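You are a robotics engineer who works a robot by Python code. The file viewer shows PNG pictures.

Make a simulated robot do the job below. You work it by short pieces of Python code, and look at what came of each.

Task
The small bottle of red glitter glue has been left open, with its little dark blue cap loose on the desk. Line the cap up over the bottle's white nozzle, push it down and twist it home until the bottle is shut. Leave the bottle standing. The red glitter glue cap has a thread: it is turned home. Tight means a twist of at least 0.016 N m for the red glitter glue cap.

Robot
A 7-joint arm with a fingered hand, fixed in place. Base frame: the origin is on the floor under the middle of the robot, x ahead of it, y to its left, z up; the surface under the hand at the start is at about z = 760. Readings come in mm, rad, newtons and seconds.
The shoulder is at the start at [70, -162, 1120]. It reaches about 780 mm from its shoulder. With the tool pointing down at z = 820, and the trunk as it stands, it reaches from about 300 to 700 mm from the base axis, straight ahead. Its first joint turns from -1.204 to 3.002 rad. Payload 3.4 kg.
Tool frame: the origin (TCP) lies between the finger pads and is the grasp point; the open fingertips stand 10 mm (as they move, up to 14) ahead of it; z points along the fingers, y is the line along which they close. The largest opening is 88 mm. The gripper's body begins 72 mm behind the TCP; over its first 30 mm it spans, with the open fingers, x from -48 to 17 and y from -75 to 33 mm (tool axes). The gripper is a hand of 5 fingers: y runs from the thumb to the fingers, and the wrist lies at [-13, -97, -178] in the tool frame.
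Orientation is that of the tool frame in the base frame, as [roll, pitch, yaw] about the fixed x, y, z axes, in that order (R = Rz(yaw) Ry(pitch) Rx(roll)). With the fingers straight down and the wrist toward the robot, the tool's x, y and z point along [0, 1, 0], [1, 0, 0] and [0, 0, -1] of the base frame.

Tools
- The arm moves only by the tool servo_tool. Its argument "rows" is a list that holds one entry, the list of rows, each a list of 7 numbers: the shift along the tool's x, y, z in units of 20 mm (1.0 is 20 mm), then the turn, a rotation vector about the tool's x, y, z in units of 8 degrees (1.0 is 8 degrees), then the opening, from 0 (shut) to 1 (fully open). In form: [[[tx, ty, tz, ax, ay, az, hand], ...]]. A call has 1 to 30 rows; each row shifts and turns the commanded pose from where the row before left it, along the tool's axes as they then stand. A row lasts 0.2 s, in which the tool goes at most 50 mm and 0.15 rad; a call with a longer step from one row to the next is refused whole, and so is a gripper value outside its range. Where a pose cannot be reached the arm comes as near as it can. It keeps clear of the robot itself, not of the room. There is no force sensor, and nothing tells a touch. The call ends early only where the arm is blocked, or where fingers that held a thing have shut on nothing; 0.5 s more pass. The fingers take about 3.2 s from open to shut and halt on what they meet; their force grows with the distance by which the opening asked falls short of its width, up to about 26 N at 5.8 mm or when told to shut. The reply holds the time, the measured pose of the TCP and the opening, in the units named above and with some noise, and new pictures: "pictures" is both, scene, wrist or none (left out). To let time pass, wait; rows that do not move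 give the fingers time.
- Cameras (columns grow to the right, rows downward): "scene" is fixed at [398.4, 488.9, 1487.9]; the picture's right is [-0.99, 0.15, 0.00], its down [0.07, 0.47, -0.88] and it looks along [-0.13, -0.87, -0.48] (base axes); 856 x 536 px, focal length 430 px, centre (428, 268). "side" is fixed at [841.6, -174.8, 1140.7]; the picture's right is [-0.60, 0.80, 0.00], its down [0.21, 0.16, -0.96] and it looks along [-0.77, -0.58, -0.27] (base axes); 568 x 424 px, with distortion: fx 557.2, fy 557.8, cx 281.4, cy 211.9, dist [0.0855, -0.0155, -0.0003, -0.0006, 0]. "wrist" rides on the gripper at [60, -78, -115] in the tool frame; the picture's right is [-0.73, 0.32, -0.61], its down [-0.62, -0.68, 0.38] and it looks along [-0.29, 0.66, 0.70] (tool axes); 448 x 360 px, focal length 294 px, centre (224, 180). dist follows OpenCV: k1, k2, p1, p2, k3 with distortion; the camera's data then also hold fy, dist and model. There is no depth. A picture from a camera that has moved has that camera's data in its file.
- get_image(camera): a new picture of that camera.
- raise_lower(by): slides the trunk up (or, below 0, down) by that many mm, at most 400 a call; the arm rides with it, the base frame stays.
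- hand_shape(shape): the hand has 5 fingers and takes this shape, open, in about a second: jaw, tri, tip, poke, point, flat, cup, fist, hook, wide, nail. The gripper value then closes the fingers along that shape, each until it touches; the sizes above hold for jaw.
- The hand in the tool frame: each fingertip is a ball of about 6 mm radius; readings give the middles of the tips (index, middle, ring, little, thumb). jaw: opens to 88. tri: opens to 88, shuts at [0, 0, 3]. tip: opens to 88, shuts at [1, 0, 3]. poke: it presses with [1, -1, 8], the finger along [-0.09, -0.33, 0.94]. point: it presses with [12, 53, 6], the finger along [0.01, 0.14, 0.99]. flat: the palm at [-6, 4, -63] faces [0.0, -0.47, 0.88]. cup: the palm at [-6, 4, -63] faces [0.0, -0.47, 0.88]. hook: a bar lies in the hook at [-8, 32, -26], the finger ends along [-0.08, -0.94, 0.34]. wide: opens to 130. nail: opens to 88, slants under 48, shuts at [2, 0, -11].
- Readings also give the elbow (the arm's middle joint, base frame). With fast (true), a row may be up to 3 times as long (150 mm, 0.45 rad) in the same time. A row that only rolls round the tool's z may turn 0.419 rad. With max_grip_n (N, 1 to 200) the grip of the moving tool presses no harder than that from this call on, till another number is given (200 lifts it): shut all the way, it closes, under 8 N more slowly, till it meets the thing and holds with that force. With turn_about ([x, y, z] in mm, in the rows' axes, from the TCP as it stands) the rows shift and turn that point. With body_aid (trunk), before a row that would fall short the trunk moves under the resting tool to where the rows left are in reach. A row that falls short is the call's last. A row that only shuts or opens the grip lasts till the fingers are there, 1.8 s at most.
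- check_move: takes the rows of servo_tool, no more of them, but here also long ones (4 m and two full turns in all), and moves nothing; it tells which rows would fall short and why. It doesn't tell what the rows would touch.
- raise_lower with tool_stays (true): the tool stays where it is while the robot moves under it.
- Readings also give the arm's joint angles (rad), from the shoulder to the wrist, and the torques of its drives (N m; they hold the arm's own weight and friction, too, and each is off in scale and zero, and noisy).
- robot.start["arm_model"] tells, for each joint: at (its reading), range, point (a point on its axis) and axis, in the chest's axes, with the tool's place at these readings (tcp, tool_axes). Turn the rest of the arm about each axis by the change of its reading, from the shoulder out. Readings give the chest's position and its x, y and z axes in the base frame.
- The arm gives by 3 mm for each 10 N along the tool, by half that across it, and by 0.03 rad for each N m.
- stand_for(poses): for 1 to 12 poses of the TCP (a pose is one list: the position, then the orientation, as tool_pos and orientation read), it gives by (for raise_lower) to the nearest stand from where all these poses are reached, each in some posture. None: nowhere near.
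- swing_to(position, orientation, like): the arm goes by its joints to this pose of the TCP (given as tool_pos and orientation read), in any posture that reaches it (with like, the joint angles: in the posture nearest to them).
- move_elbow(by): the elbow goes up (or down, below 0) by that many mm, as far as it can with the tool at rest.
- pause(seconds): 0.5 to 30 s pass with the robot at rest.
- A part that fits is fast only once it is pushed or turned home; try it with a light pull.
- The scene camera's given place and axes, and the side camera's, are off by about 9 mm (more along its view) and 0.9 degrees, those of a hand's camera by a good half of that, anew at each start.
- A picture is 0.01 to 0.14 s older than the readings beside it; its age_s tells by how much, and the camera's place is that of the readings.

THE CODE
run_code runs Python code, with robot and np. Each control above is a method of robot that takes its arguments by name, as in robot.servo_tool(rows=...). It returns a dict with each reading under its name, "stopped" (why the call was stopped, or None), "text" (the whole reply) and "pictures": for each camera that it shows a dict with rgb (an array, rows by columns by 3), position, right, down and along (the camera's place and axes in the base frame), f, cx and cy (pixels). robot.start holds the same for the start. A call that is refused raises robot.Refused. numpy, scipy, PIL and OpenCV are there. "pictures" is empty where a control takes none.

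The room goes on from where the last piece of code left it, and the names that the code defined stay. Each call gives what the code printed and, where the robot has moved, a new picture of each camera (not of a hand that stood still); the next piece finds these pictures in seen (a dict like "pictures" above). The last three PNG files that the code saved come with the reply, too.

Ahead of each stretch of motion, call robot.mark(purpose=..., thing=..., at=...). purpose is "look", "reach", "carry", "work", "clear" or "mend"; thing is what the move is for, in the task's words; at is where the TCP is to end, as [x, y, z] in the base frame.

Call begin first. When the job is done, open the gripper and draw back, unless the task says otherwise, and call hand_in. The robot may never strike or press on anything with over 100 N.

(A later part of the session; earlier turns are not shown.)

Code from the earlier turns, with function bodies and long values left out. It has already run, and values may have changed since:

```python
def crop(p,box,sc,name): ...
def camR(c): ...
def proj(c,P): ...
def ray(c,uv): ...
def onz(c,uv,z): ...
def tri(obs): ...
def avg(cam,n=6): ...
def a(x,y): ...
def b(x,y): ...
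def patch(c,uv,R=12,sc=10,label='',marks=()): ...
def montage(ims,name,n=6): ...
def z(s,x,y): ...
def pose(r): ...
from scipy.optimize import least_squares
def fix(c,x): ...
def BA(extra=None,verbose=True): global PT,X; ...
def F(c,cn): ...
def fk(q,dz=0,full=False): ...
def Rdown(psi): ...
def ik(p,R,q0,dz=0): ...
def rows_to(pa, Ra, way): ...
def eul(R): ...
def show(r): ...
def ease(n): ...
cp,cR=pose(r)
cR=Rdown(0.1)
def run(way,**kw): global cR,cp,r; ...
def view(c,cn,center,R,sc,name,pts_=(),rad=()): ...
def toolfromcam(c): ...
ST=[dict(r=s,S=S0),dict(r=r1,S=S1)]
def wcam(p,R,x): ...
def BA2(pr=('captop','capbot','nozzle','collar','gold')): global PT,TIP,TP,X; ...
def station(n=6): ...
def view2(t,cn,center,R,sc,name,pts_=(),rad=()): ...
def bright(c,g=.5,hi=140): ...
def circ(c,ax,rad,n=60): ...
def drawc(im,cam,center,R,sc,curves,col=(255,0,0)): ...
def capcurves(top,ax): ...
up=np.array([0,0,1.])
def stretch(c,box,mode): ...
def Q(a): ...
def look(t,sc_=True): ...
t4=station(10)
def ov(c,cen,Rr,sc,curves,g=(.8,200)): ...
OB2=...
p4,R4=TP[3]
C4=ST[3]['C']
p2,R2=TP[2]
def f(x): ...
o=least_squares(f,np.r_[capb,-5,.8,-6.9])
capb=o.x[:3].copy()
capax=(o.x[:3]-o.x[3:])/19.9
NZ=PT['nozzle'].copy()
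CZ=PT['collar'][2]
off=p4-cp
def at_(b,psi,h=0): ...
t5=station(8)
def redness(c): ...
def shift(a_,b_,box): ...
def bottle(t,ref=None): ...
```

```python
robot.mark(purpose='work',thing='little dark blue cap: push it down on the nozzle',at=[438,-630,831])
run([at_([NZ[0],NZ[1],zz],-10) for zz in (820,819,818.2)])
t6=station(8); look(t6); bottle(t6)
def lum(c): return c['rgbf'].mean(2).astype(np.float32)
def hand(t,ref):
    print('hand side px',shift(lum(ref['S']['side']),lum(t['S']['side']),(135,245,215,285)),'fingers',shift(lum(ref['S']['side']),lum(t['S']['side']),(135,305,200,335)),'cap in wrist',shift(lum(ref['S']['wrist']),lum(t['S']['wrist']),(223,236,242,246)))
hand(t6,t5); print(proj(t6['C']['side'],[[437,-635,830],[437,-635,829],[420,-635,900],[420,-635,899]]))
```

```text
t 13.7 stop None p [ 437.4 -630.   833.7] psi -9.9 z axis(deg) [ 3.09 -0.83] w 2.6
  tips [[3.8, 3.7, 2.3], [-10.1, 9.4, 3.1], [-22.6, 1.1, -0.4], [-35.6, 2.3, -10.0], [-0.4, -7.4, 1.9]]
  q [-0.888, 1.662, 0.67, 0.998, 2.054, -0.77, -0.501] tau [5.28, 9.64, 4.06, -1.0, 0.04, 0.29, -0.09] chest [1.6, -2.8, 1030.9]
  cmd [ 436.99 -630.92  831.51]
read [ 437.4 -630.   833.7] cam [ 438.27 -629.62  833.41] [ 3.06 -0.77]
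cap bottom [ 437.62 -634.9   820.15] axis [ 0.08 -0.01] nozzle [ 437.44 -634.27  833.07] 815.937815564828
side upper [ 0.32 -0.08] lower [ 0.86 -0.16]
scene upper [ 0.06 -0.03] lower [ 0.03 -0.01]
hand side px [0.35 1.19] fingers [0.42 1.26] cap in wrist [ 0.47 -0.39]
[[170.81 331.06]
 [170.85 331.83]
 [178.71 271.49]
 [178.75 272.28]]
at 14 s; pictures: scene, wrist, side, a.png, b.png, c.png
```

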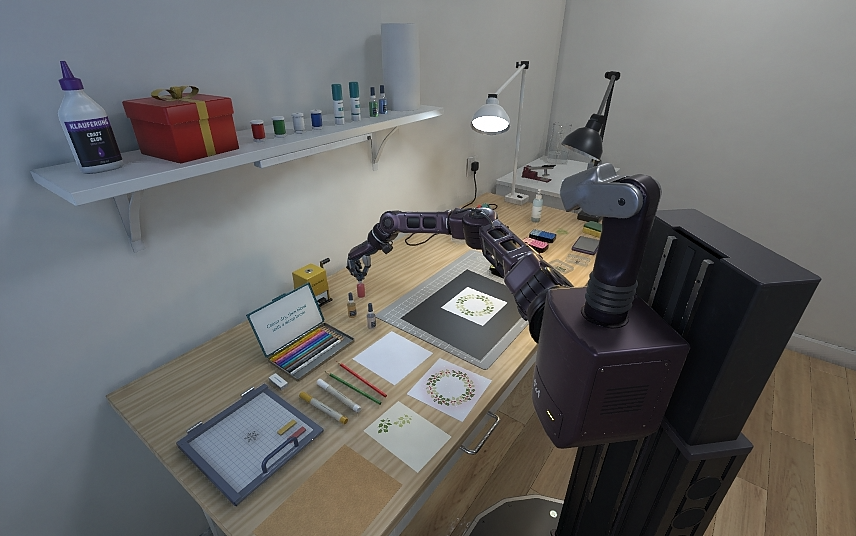

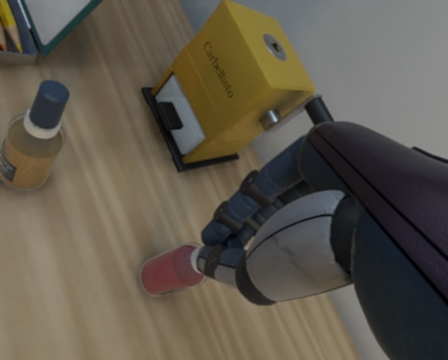

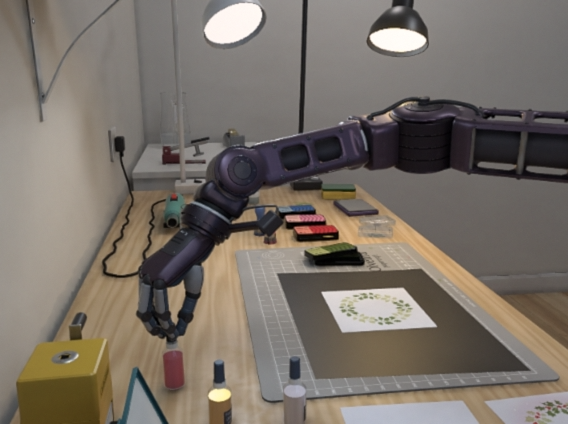

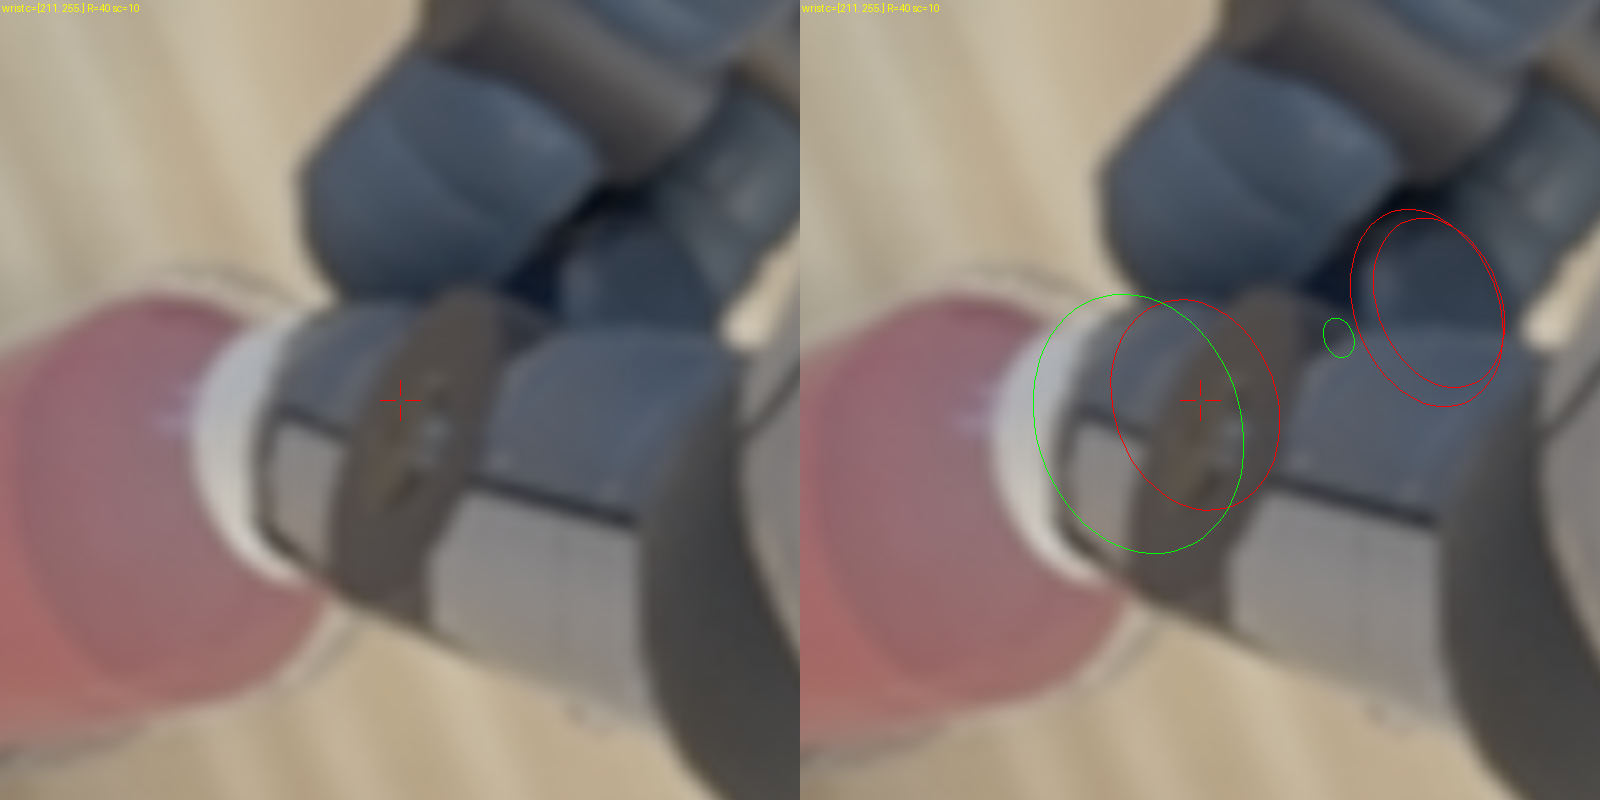

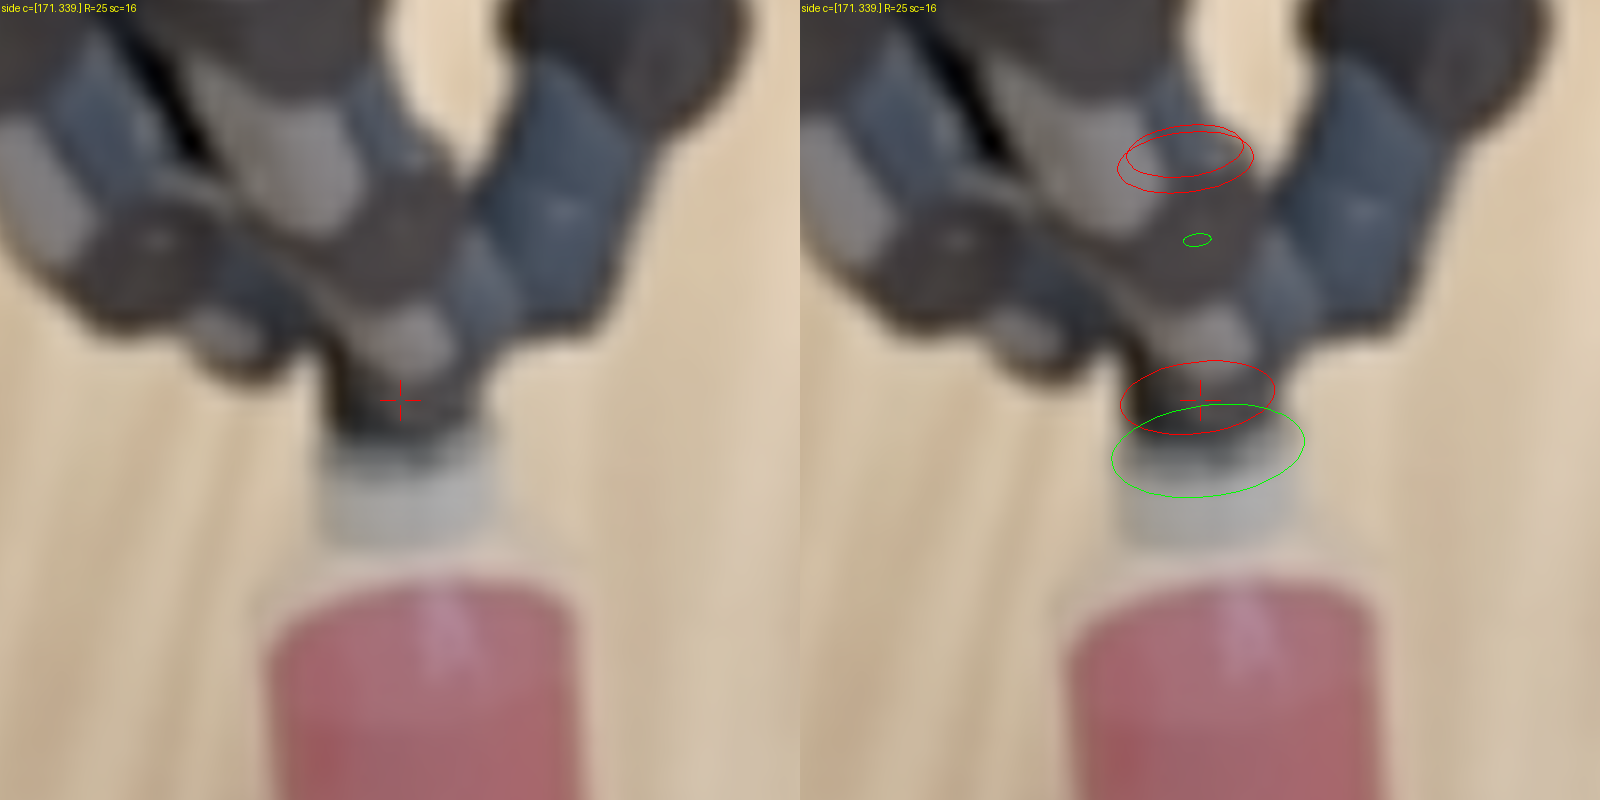

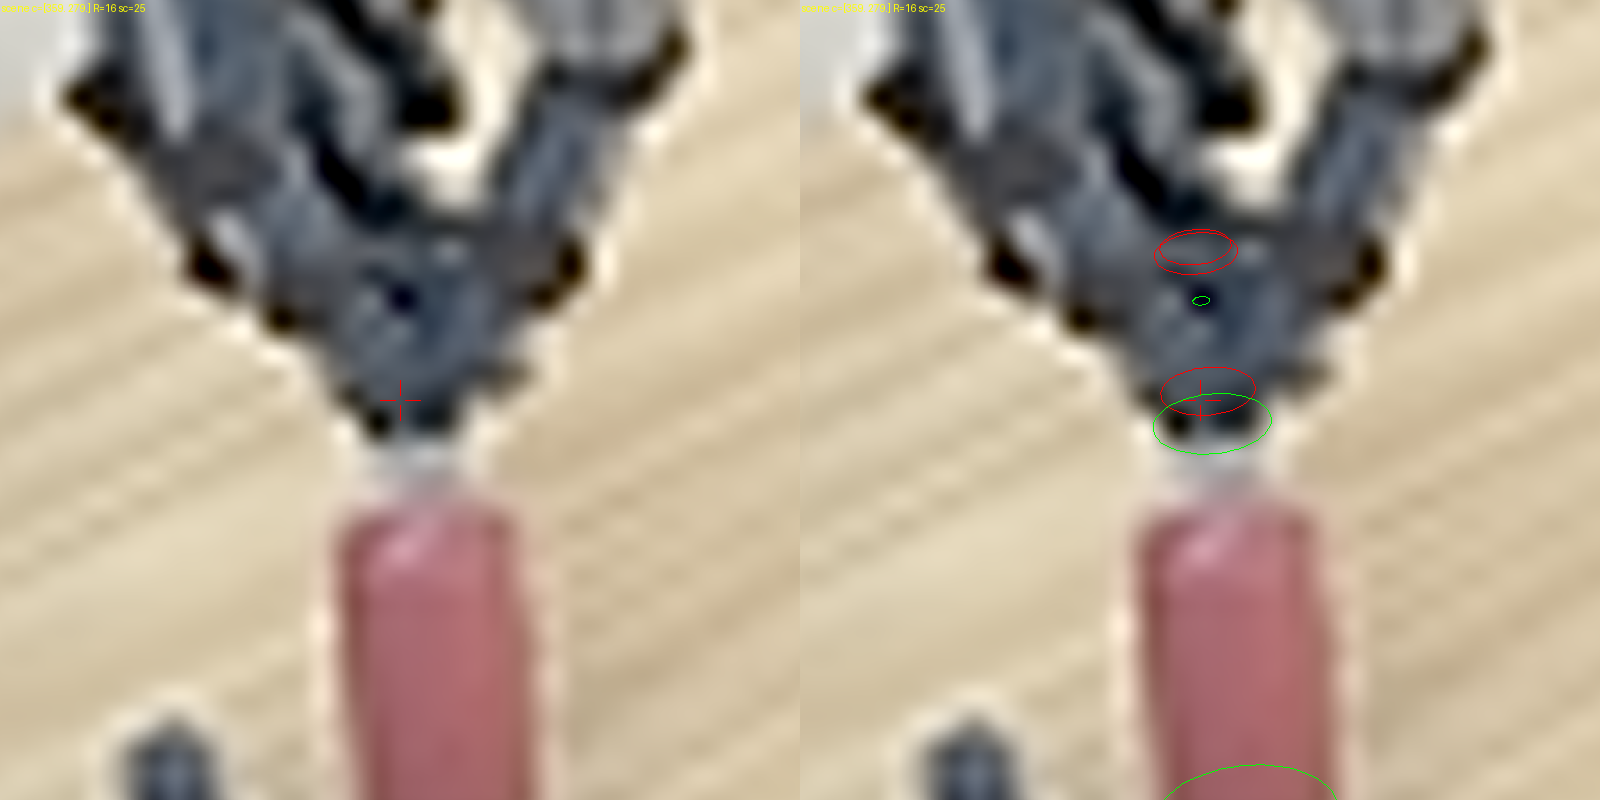

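```python
robot.mark(purpose='work',thing='little dark blue cap: twist it home clockwise',at=[442,-636,831])
def prof(n):
    v=np.ones(n); v[0]=v[-1]=.5; return np.cumsum(v)/v.sum()
way=[at_([NZ[0],NZ[1],818.2-.8*u],-10-100*u) for u in prof(13)]
print(robot.check_move(rows=rows_to(cp,cR,way))['text'])
run(way,max_grip_n=11)
t7=station(8); look(t7); bottle(t7)
```

```text
every row is in reach
fingertips at the last pose, as now bent (base frame): [[444.0, -640.0, 829.0], [428.0, -641.0, 829.0], [419.0, -629.0, 832.0], [406.0, -626.0, 842.0], [444.0, -628.0, 829.0]]
t 16.7 stop None p [ 441.1 -634.8  831.6] psi -110.2 z axis(deg) [-1.25 -2.75] w 1.3
  tips [[5.1, 1.4, 1.5], [-9.8, 10.8, 4.5], [-22.6, 1.1, -0.4], [-35.6, 2.3, -10.0], [0.1, -7.0, 2.9]]
  q [-1.11, 2.196, 0.314, 0.867, 1.644, -1.215, 1.78] tau [9.85, 4.99, 1.52, -2.18, -0.35, -0.24, -0.04] chest [1.2, -2.8, 1029.7]
  cmd [ 441.72 -637.14  830.71]
read [ 441.1 -634.8  831.6] cam [ 442.37 -633.67  831.81] [-1.4  -2.73]
cap bottom [ 436.76 -633.08  818.3 ] axis [-0.01  0.07] nozzle [ 437.44 -634.27  833.07] 815.937815564828
side upper [0.95 0.  ] lower [0.7  0.01]
scene upper [ 0.14 -0.02] lower [0.08 0.37]
at 17 s; pictures: scene, wrist, side, a.png, b.png, c.png
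```

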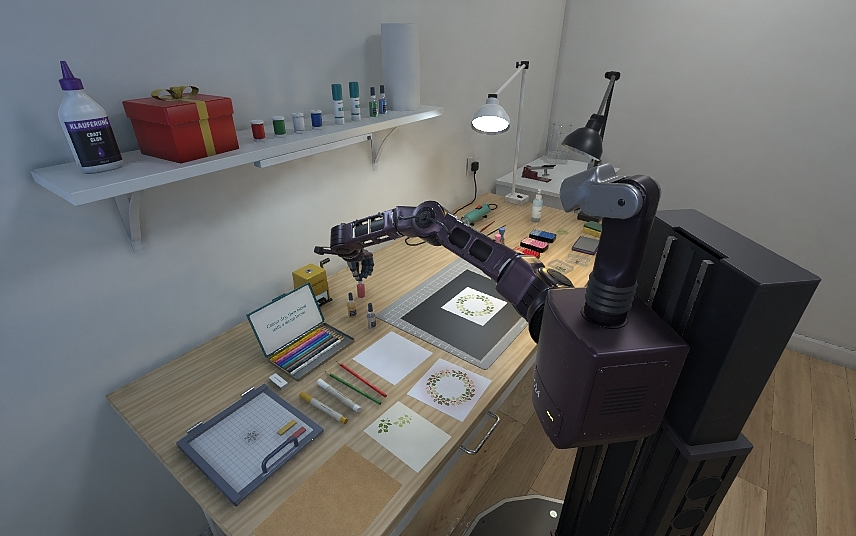

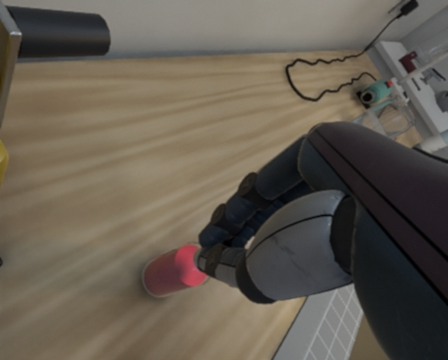

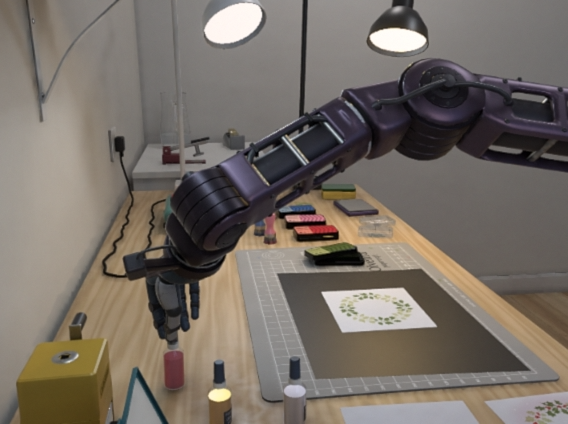

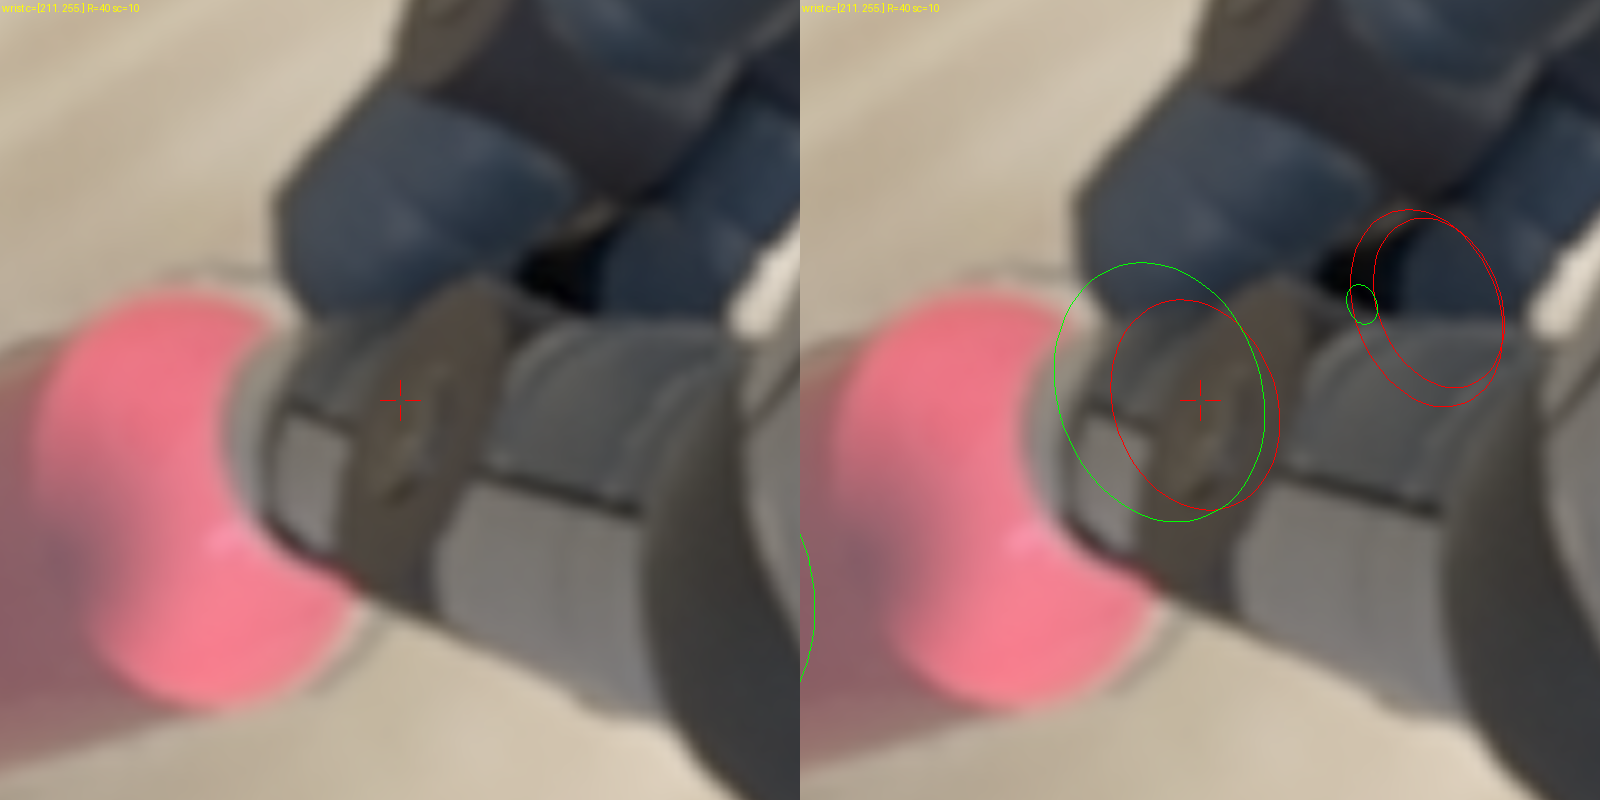

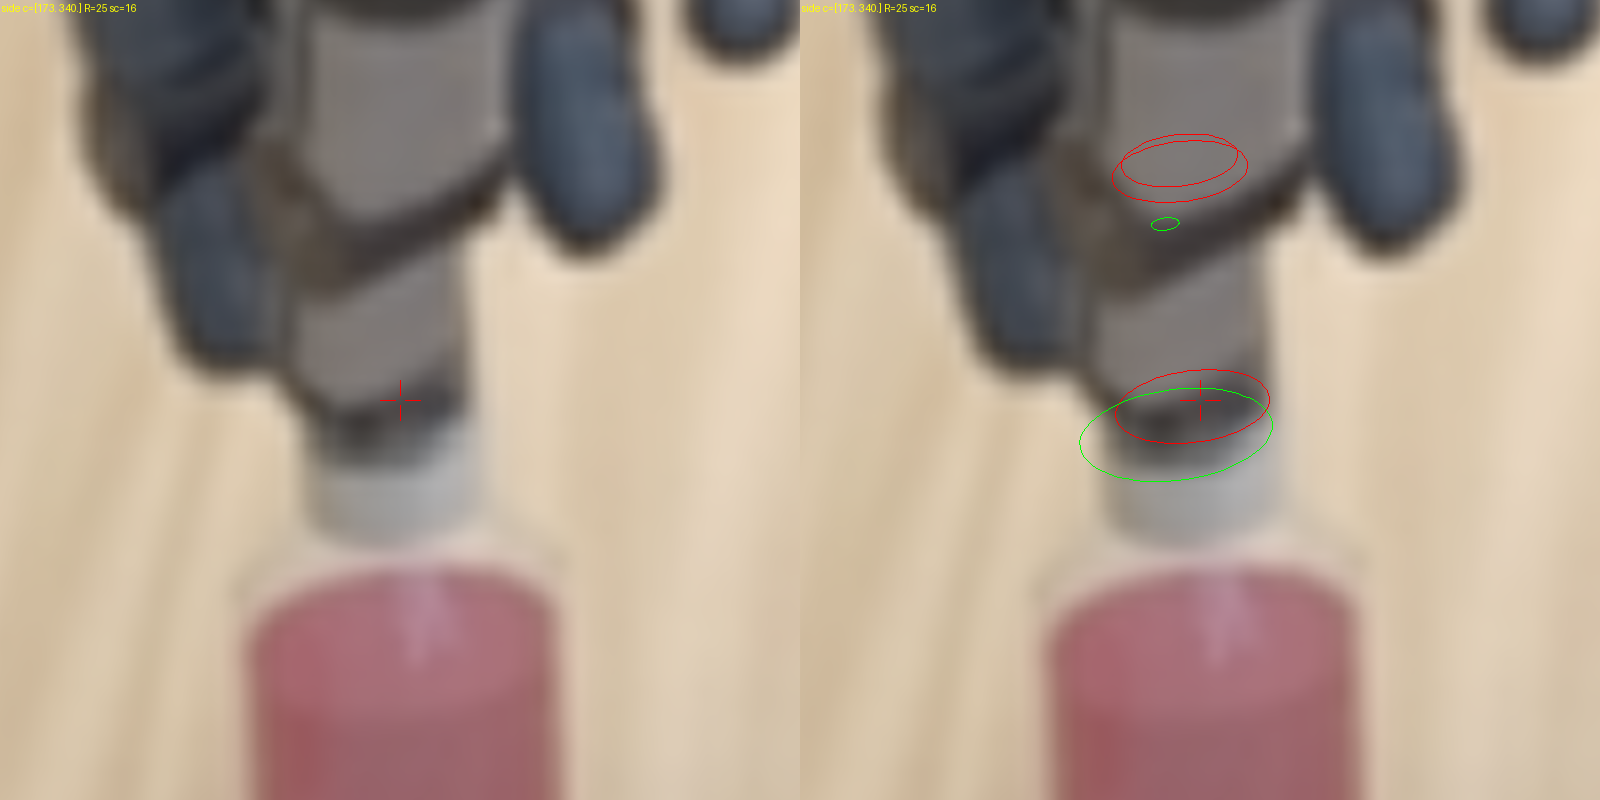

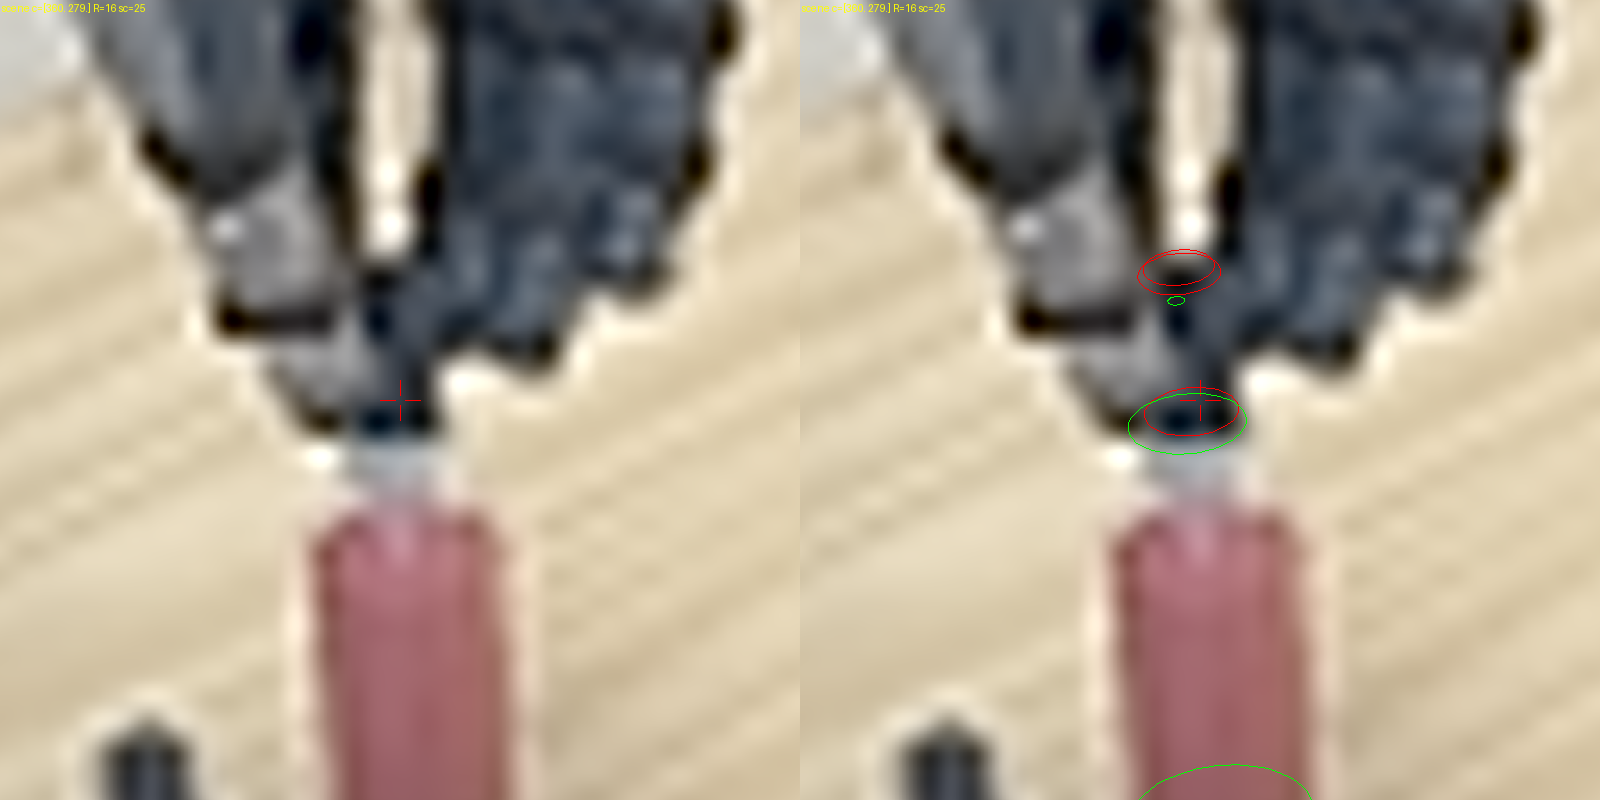

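```python
BX=np.array([437.05,-633.2]); G=np.array([1.5,1.7,0])
def offs(psi): u=(-10-psi)/100; return np.array([.8,1.3,.2])*(1-u)+np.array([0,2.9,.2])*u
def grip_at(psi,zz,h): R=Rdown(psi); return (np.r_[BX,zz]-R@G-offs(psi),R,h)
robot.mark(purpose='reach',thing='little dark blue cap: new grip for the next twist',at=[435,-634,833])
way=[(cp,cR,.28)]
for u in prof(13):
    psi=-110+102*u; pa,Ra,_=at_([NZ[0],NZ[1],817.4],psi); pb,Rb,_=grip_at(psi,833.3,0)
    way.append((pa*(1-u)+pb*u,Rdown(psi)@Q(capax*[1-u,1-u,1]),.28))
print(robot.check_move(rows=rows_to(cp,cR,way))['text'])
run(way)
def look2(t,ztop):
    top=np.r_[BX,ztop]; cv=capcurves(top,up); bt=[circ(np.r_[BX,CZ],up,7)]
    for cn,Rr,sc in[('wrist',50,8),('side',25,16),('scene',16,25)]:
        c=t['C'][cn]; cen={'wrist':np.array([192,255]),'side':np.array([172,338]),'scene':np.array([360,284])}[cn]; im=patch(bright(c,.7,200),cen,R=Rr,sc=sc,label=f'{cn} c={cen} R={Rr} sc={sc}'); im2=im.copy()
        drawc(im2,c,cen,Rr,sc,cv); drawc(im2,c,cen,Rr,sc,bt,(0,255,0)); montage([im,im2],{'wrist':'a','side':'b','scene':'c'}[cn]+'.png',2)
    print('cap top in tool',t['T'][1].T@(top-t['T'][0]))
t8=station(8); look2(t8,839); bottle(t8)
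```

```text
every row is in reach
fingertips at the last pose, as now bent (base frame): [[435.0, -629.0, 832.0], [442.0, -646.0, 830.0], [431.0, -657.0, 834.0], [432.0, -670.0, 844.0], [427.0, -633.0, 832.0]]
t 20.9 stop None p [ 433.1 -634.9  833. ] psi -7.9 z axis(deg) [0.11 0.16] w 26.0
  tips [[4.9, 17.9, 2.3], [-8.2, 18.2, 2.8], [-22.4, 17.5, 0.1], [-35.9, 20.0, -9.8], [-0.9, -19.2, 2.0]]
  q [-0.864, 1.761, 0.485, 0.876, 2.311, -0.806, -0.665] tau [6.79, 10.12, 4.09, -1.35, 0.1, 0.31, 0.02] chest [0.4, -2.6, 1030.4]
  cmd [ 434.34 -635.72  833.1 ]
read [ 433.1 -634.9  833. ] cam [ 435.64 -634.8   832.52] [0.25 0.06]
cap top in tool [ 2.01  2.45 -6.23]
side upper [0.75 0.4 ] lower [0.77 0.44]
scene upper [-0.03  0.24] lower [0.02 0.49]
at 21 s; pictures: scene, wrist, side, a.png, b.png, c.png
```

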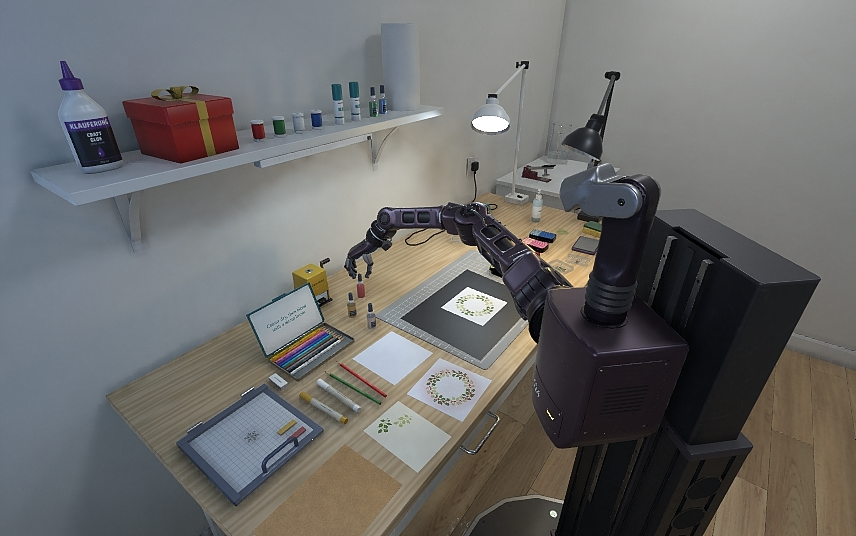

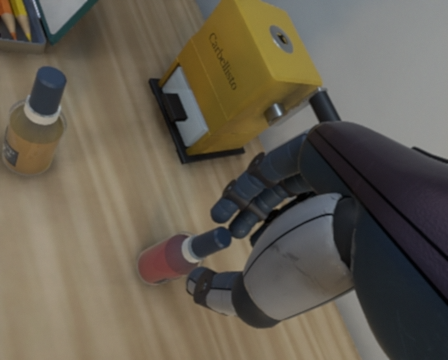

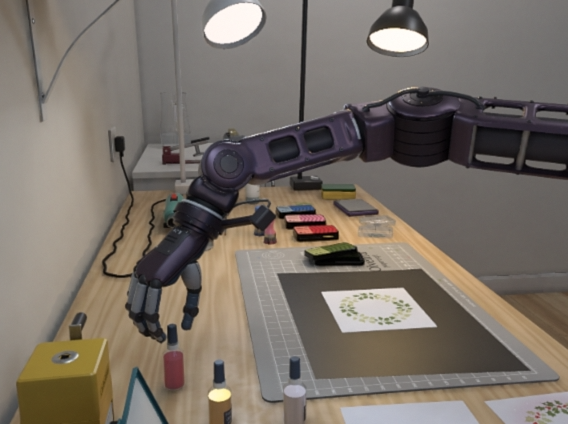

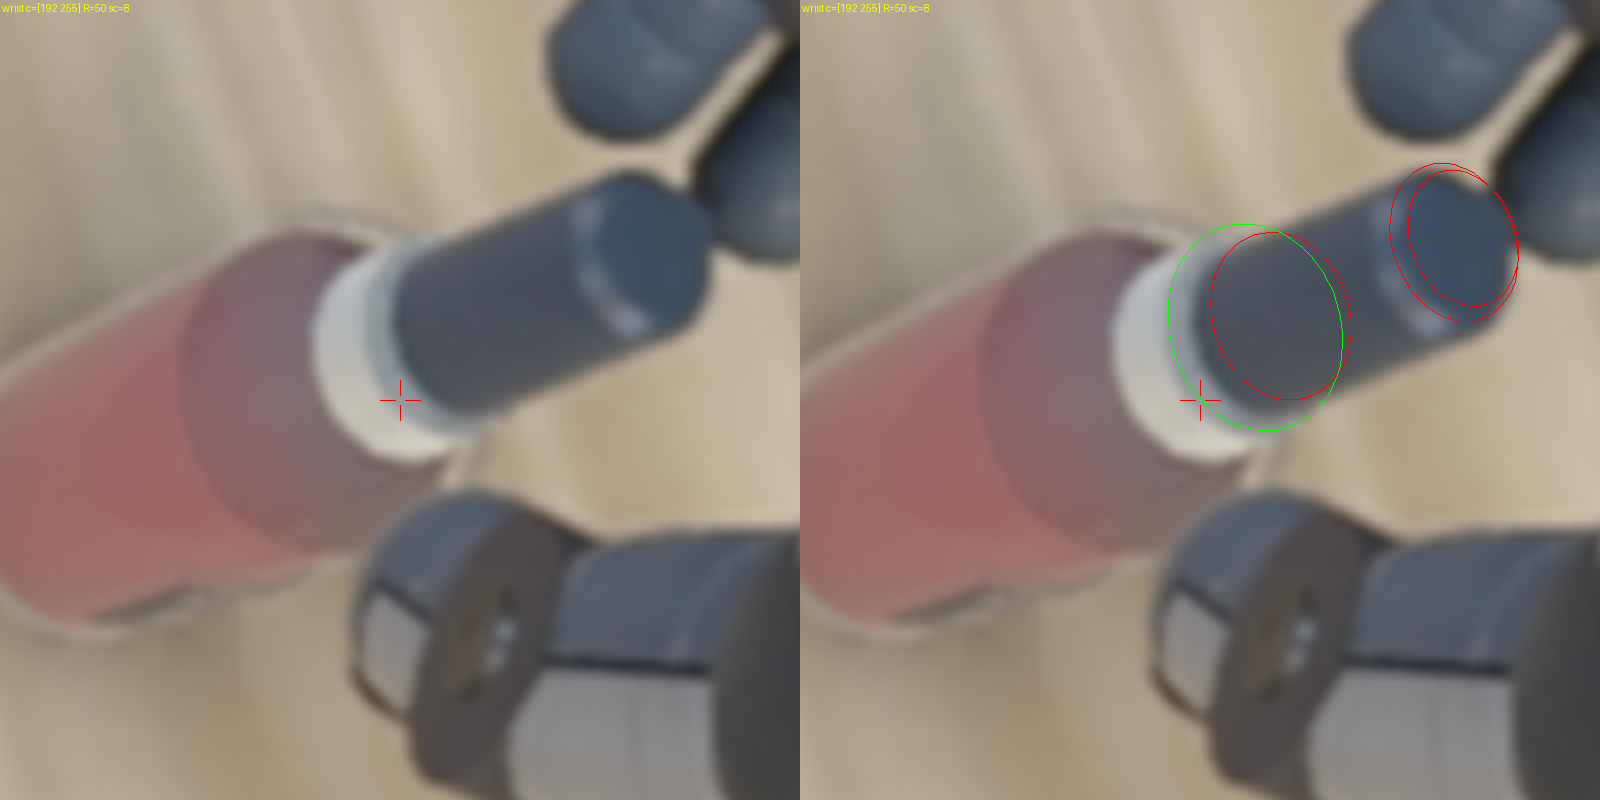

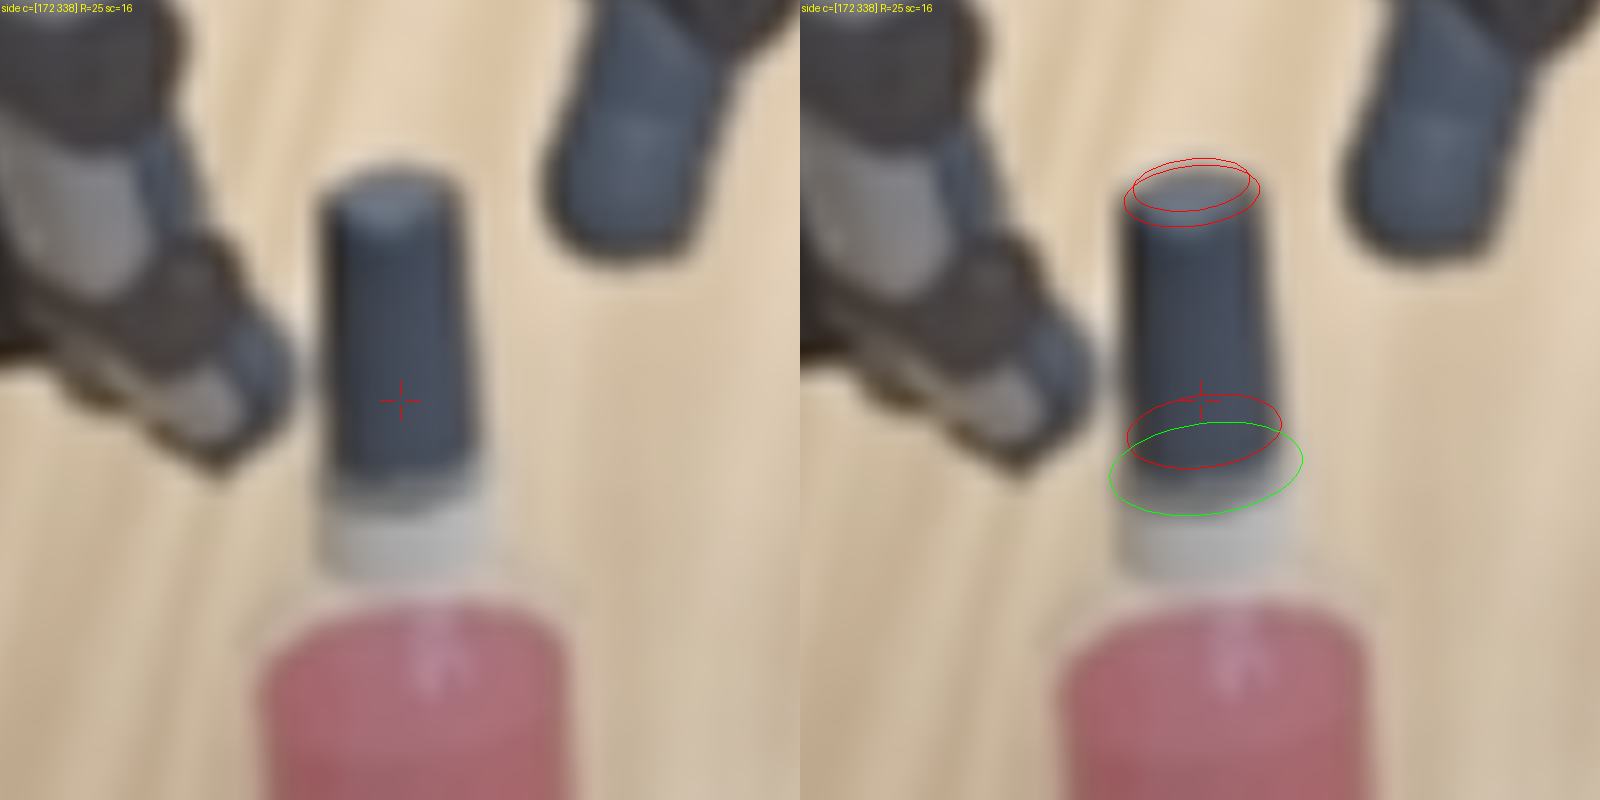

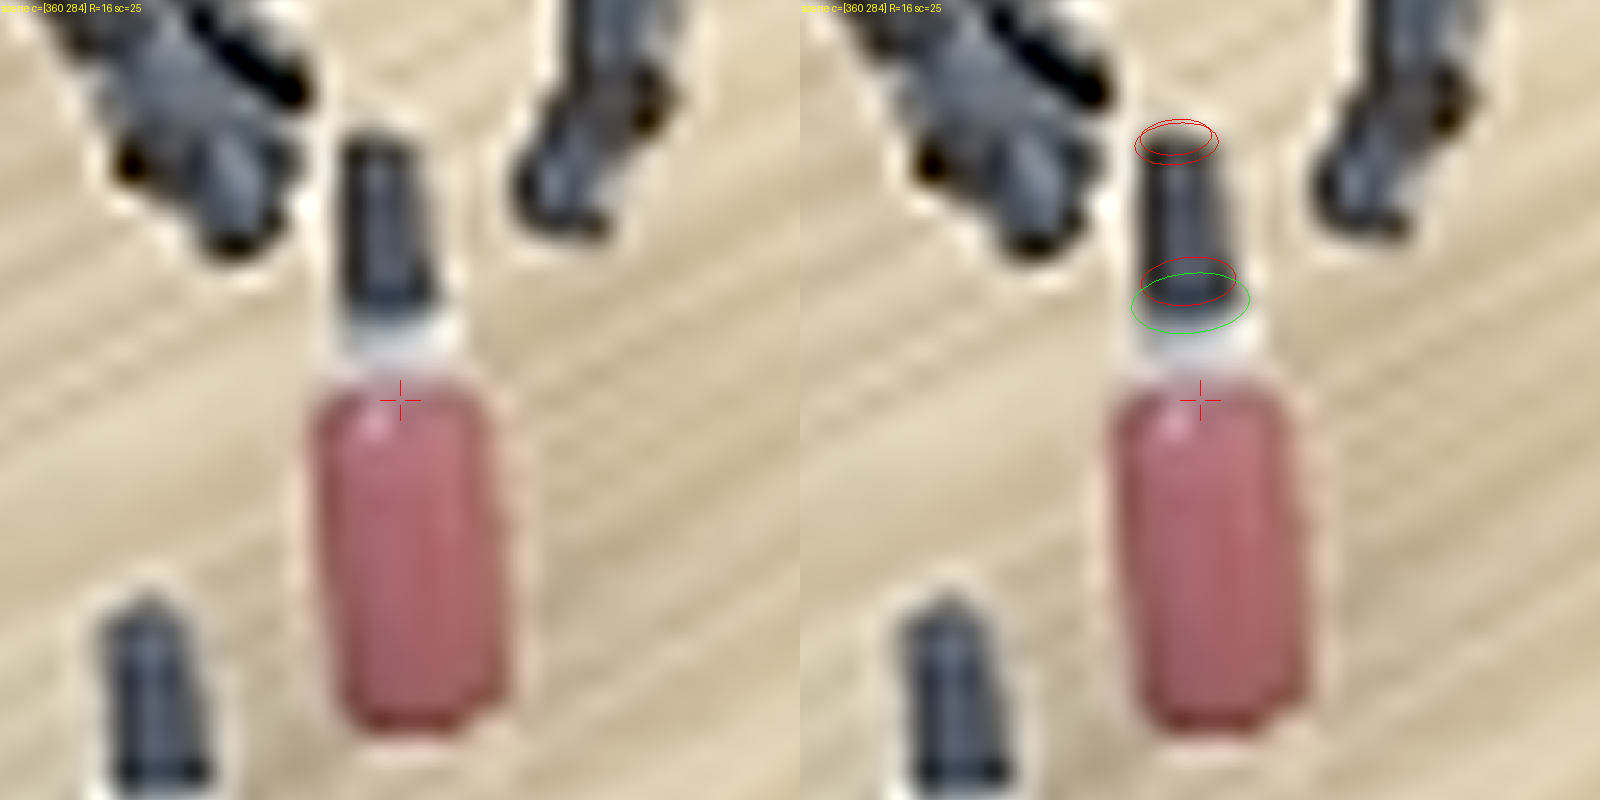

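```python
run([(cp,cR,0)],max_grip_n=7)
t9=station(8); look2(t9,838); bottle(t9,t8)
```

```text
t 23.4 stop None p [ 433.6 -635.5  834.4] psi -7.9 z axis(deg) [-0.02  0.06] w 5.3
  tips [[4.6, 10.8, 2.9], [-9.1, 3.8, 1.8], [-22.4, 3.4, 0.5], [-35.7, 4.4, -9.6], [0.2, -8.6, 1.7]]
  q [-0.853, 1.758, 0.483, 0.881, 2.3, -0.81, -0.661] tau [6.76, 9.76, 4.0, -1.32, 0.2, 0.33, -0.02] chest [0.6, -2.5, 1030.4]
  cmd [ 434.34 -635.72  833.1 ]
read [ 433.6 -635.5  834.4] cam [ 433.77 -634.76  833.5 ] [0.18 0.1 ]
cap top in tool [ 2.37  3.08 -4.04]
side upper [ 0.97 -1.48] lower [ 0.96 -1.81]
scene upper [ 0.84 -0.38] lower [ 0.96 -0.68]
at 23 s; pictures: scene, wrist, side, a.png, b.png, c.png
```

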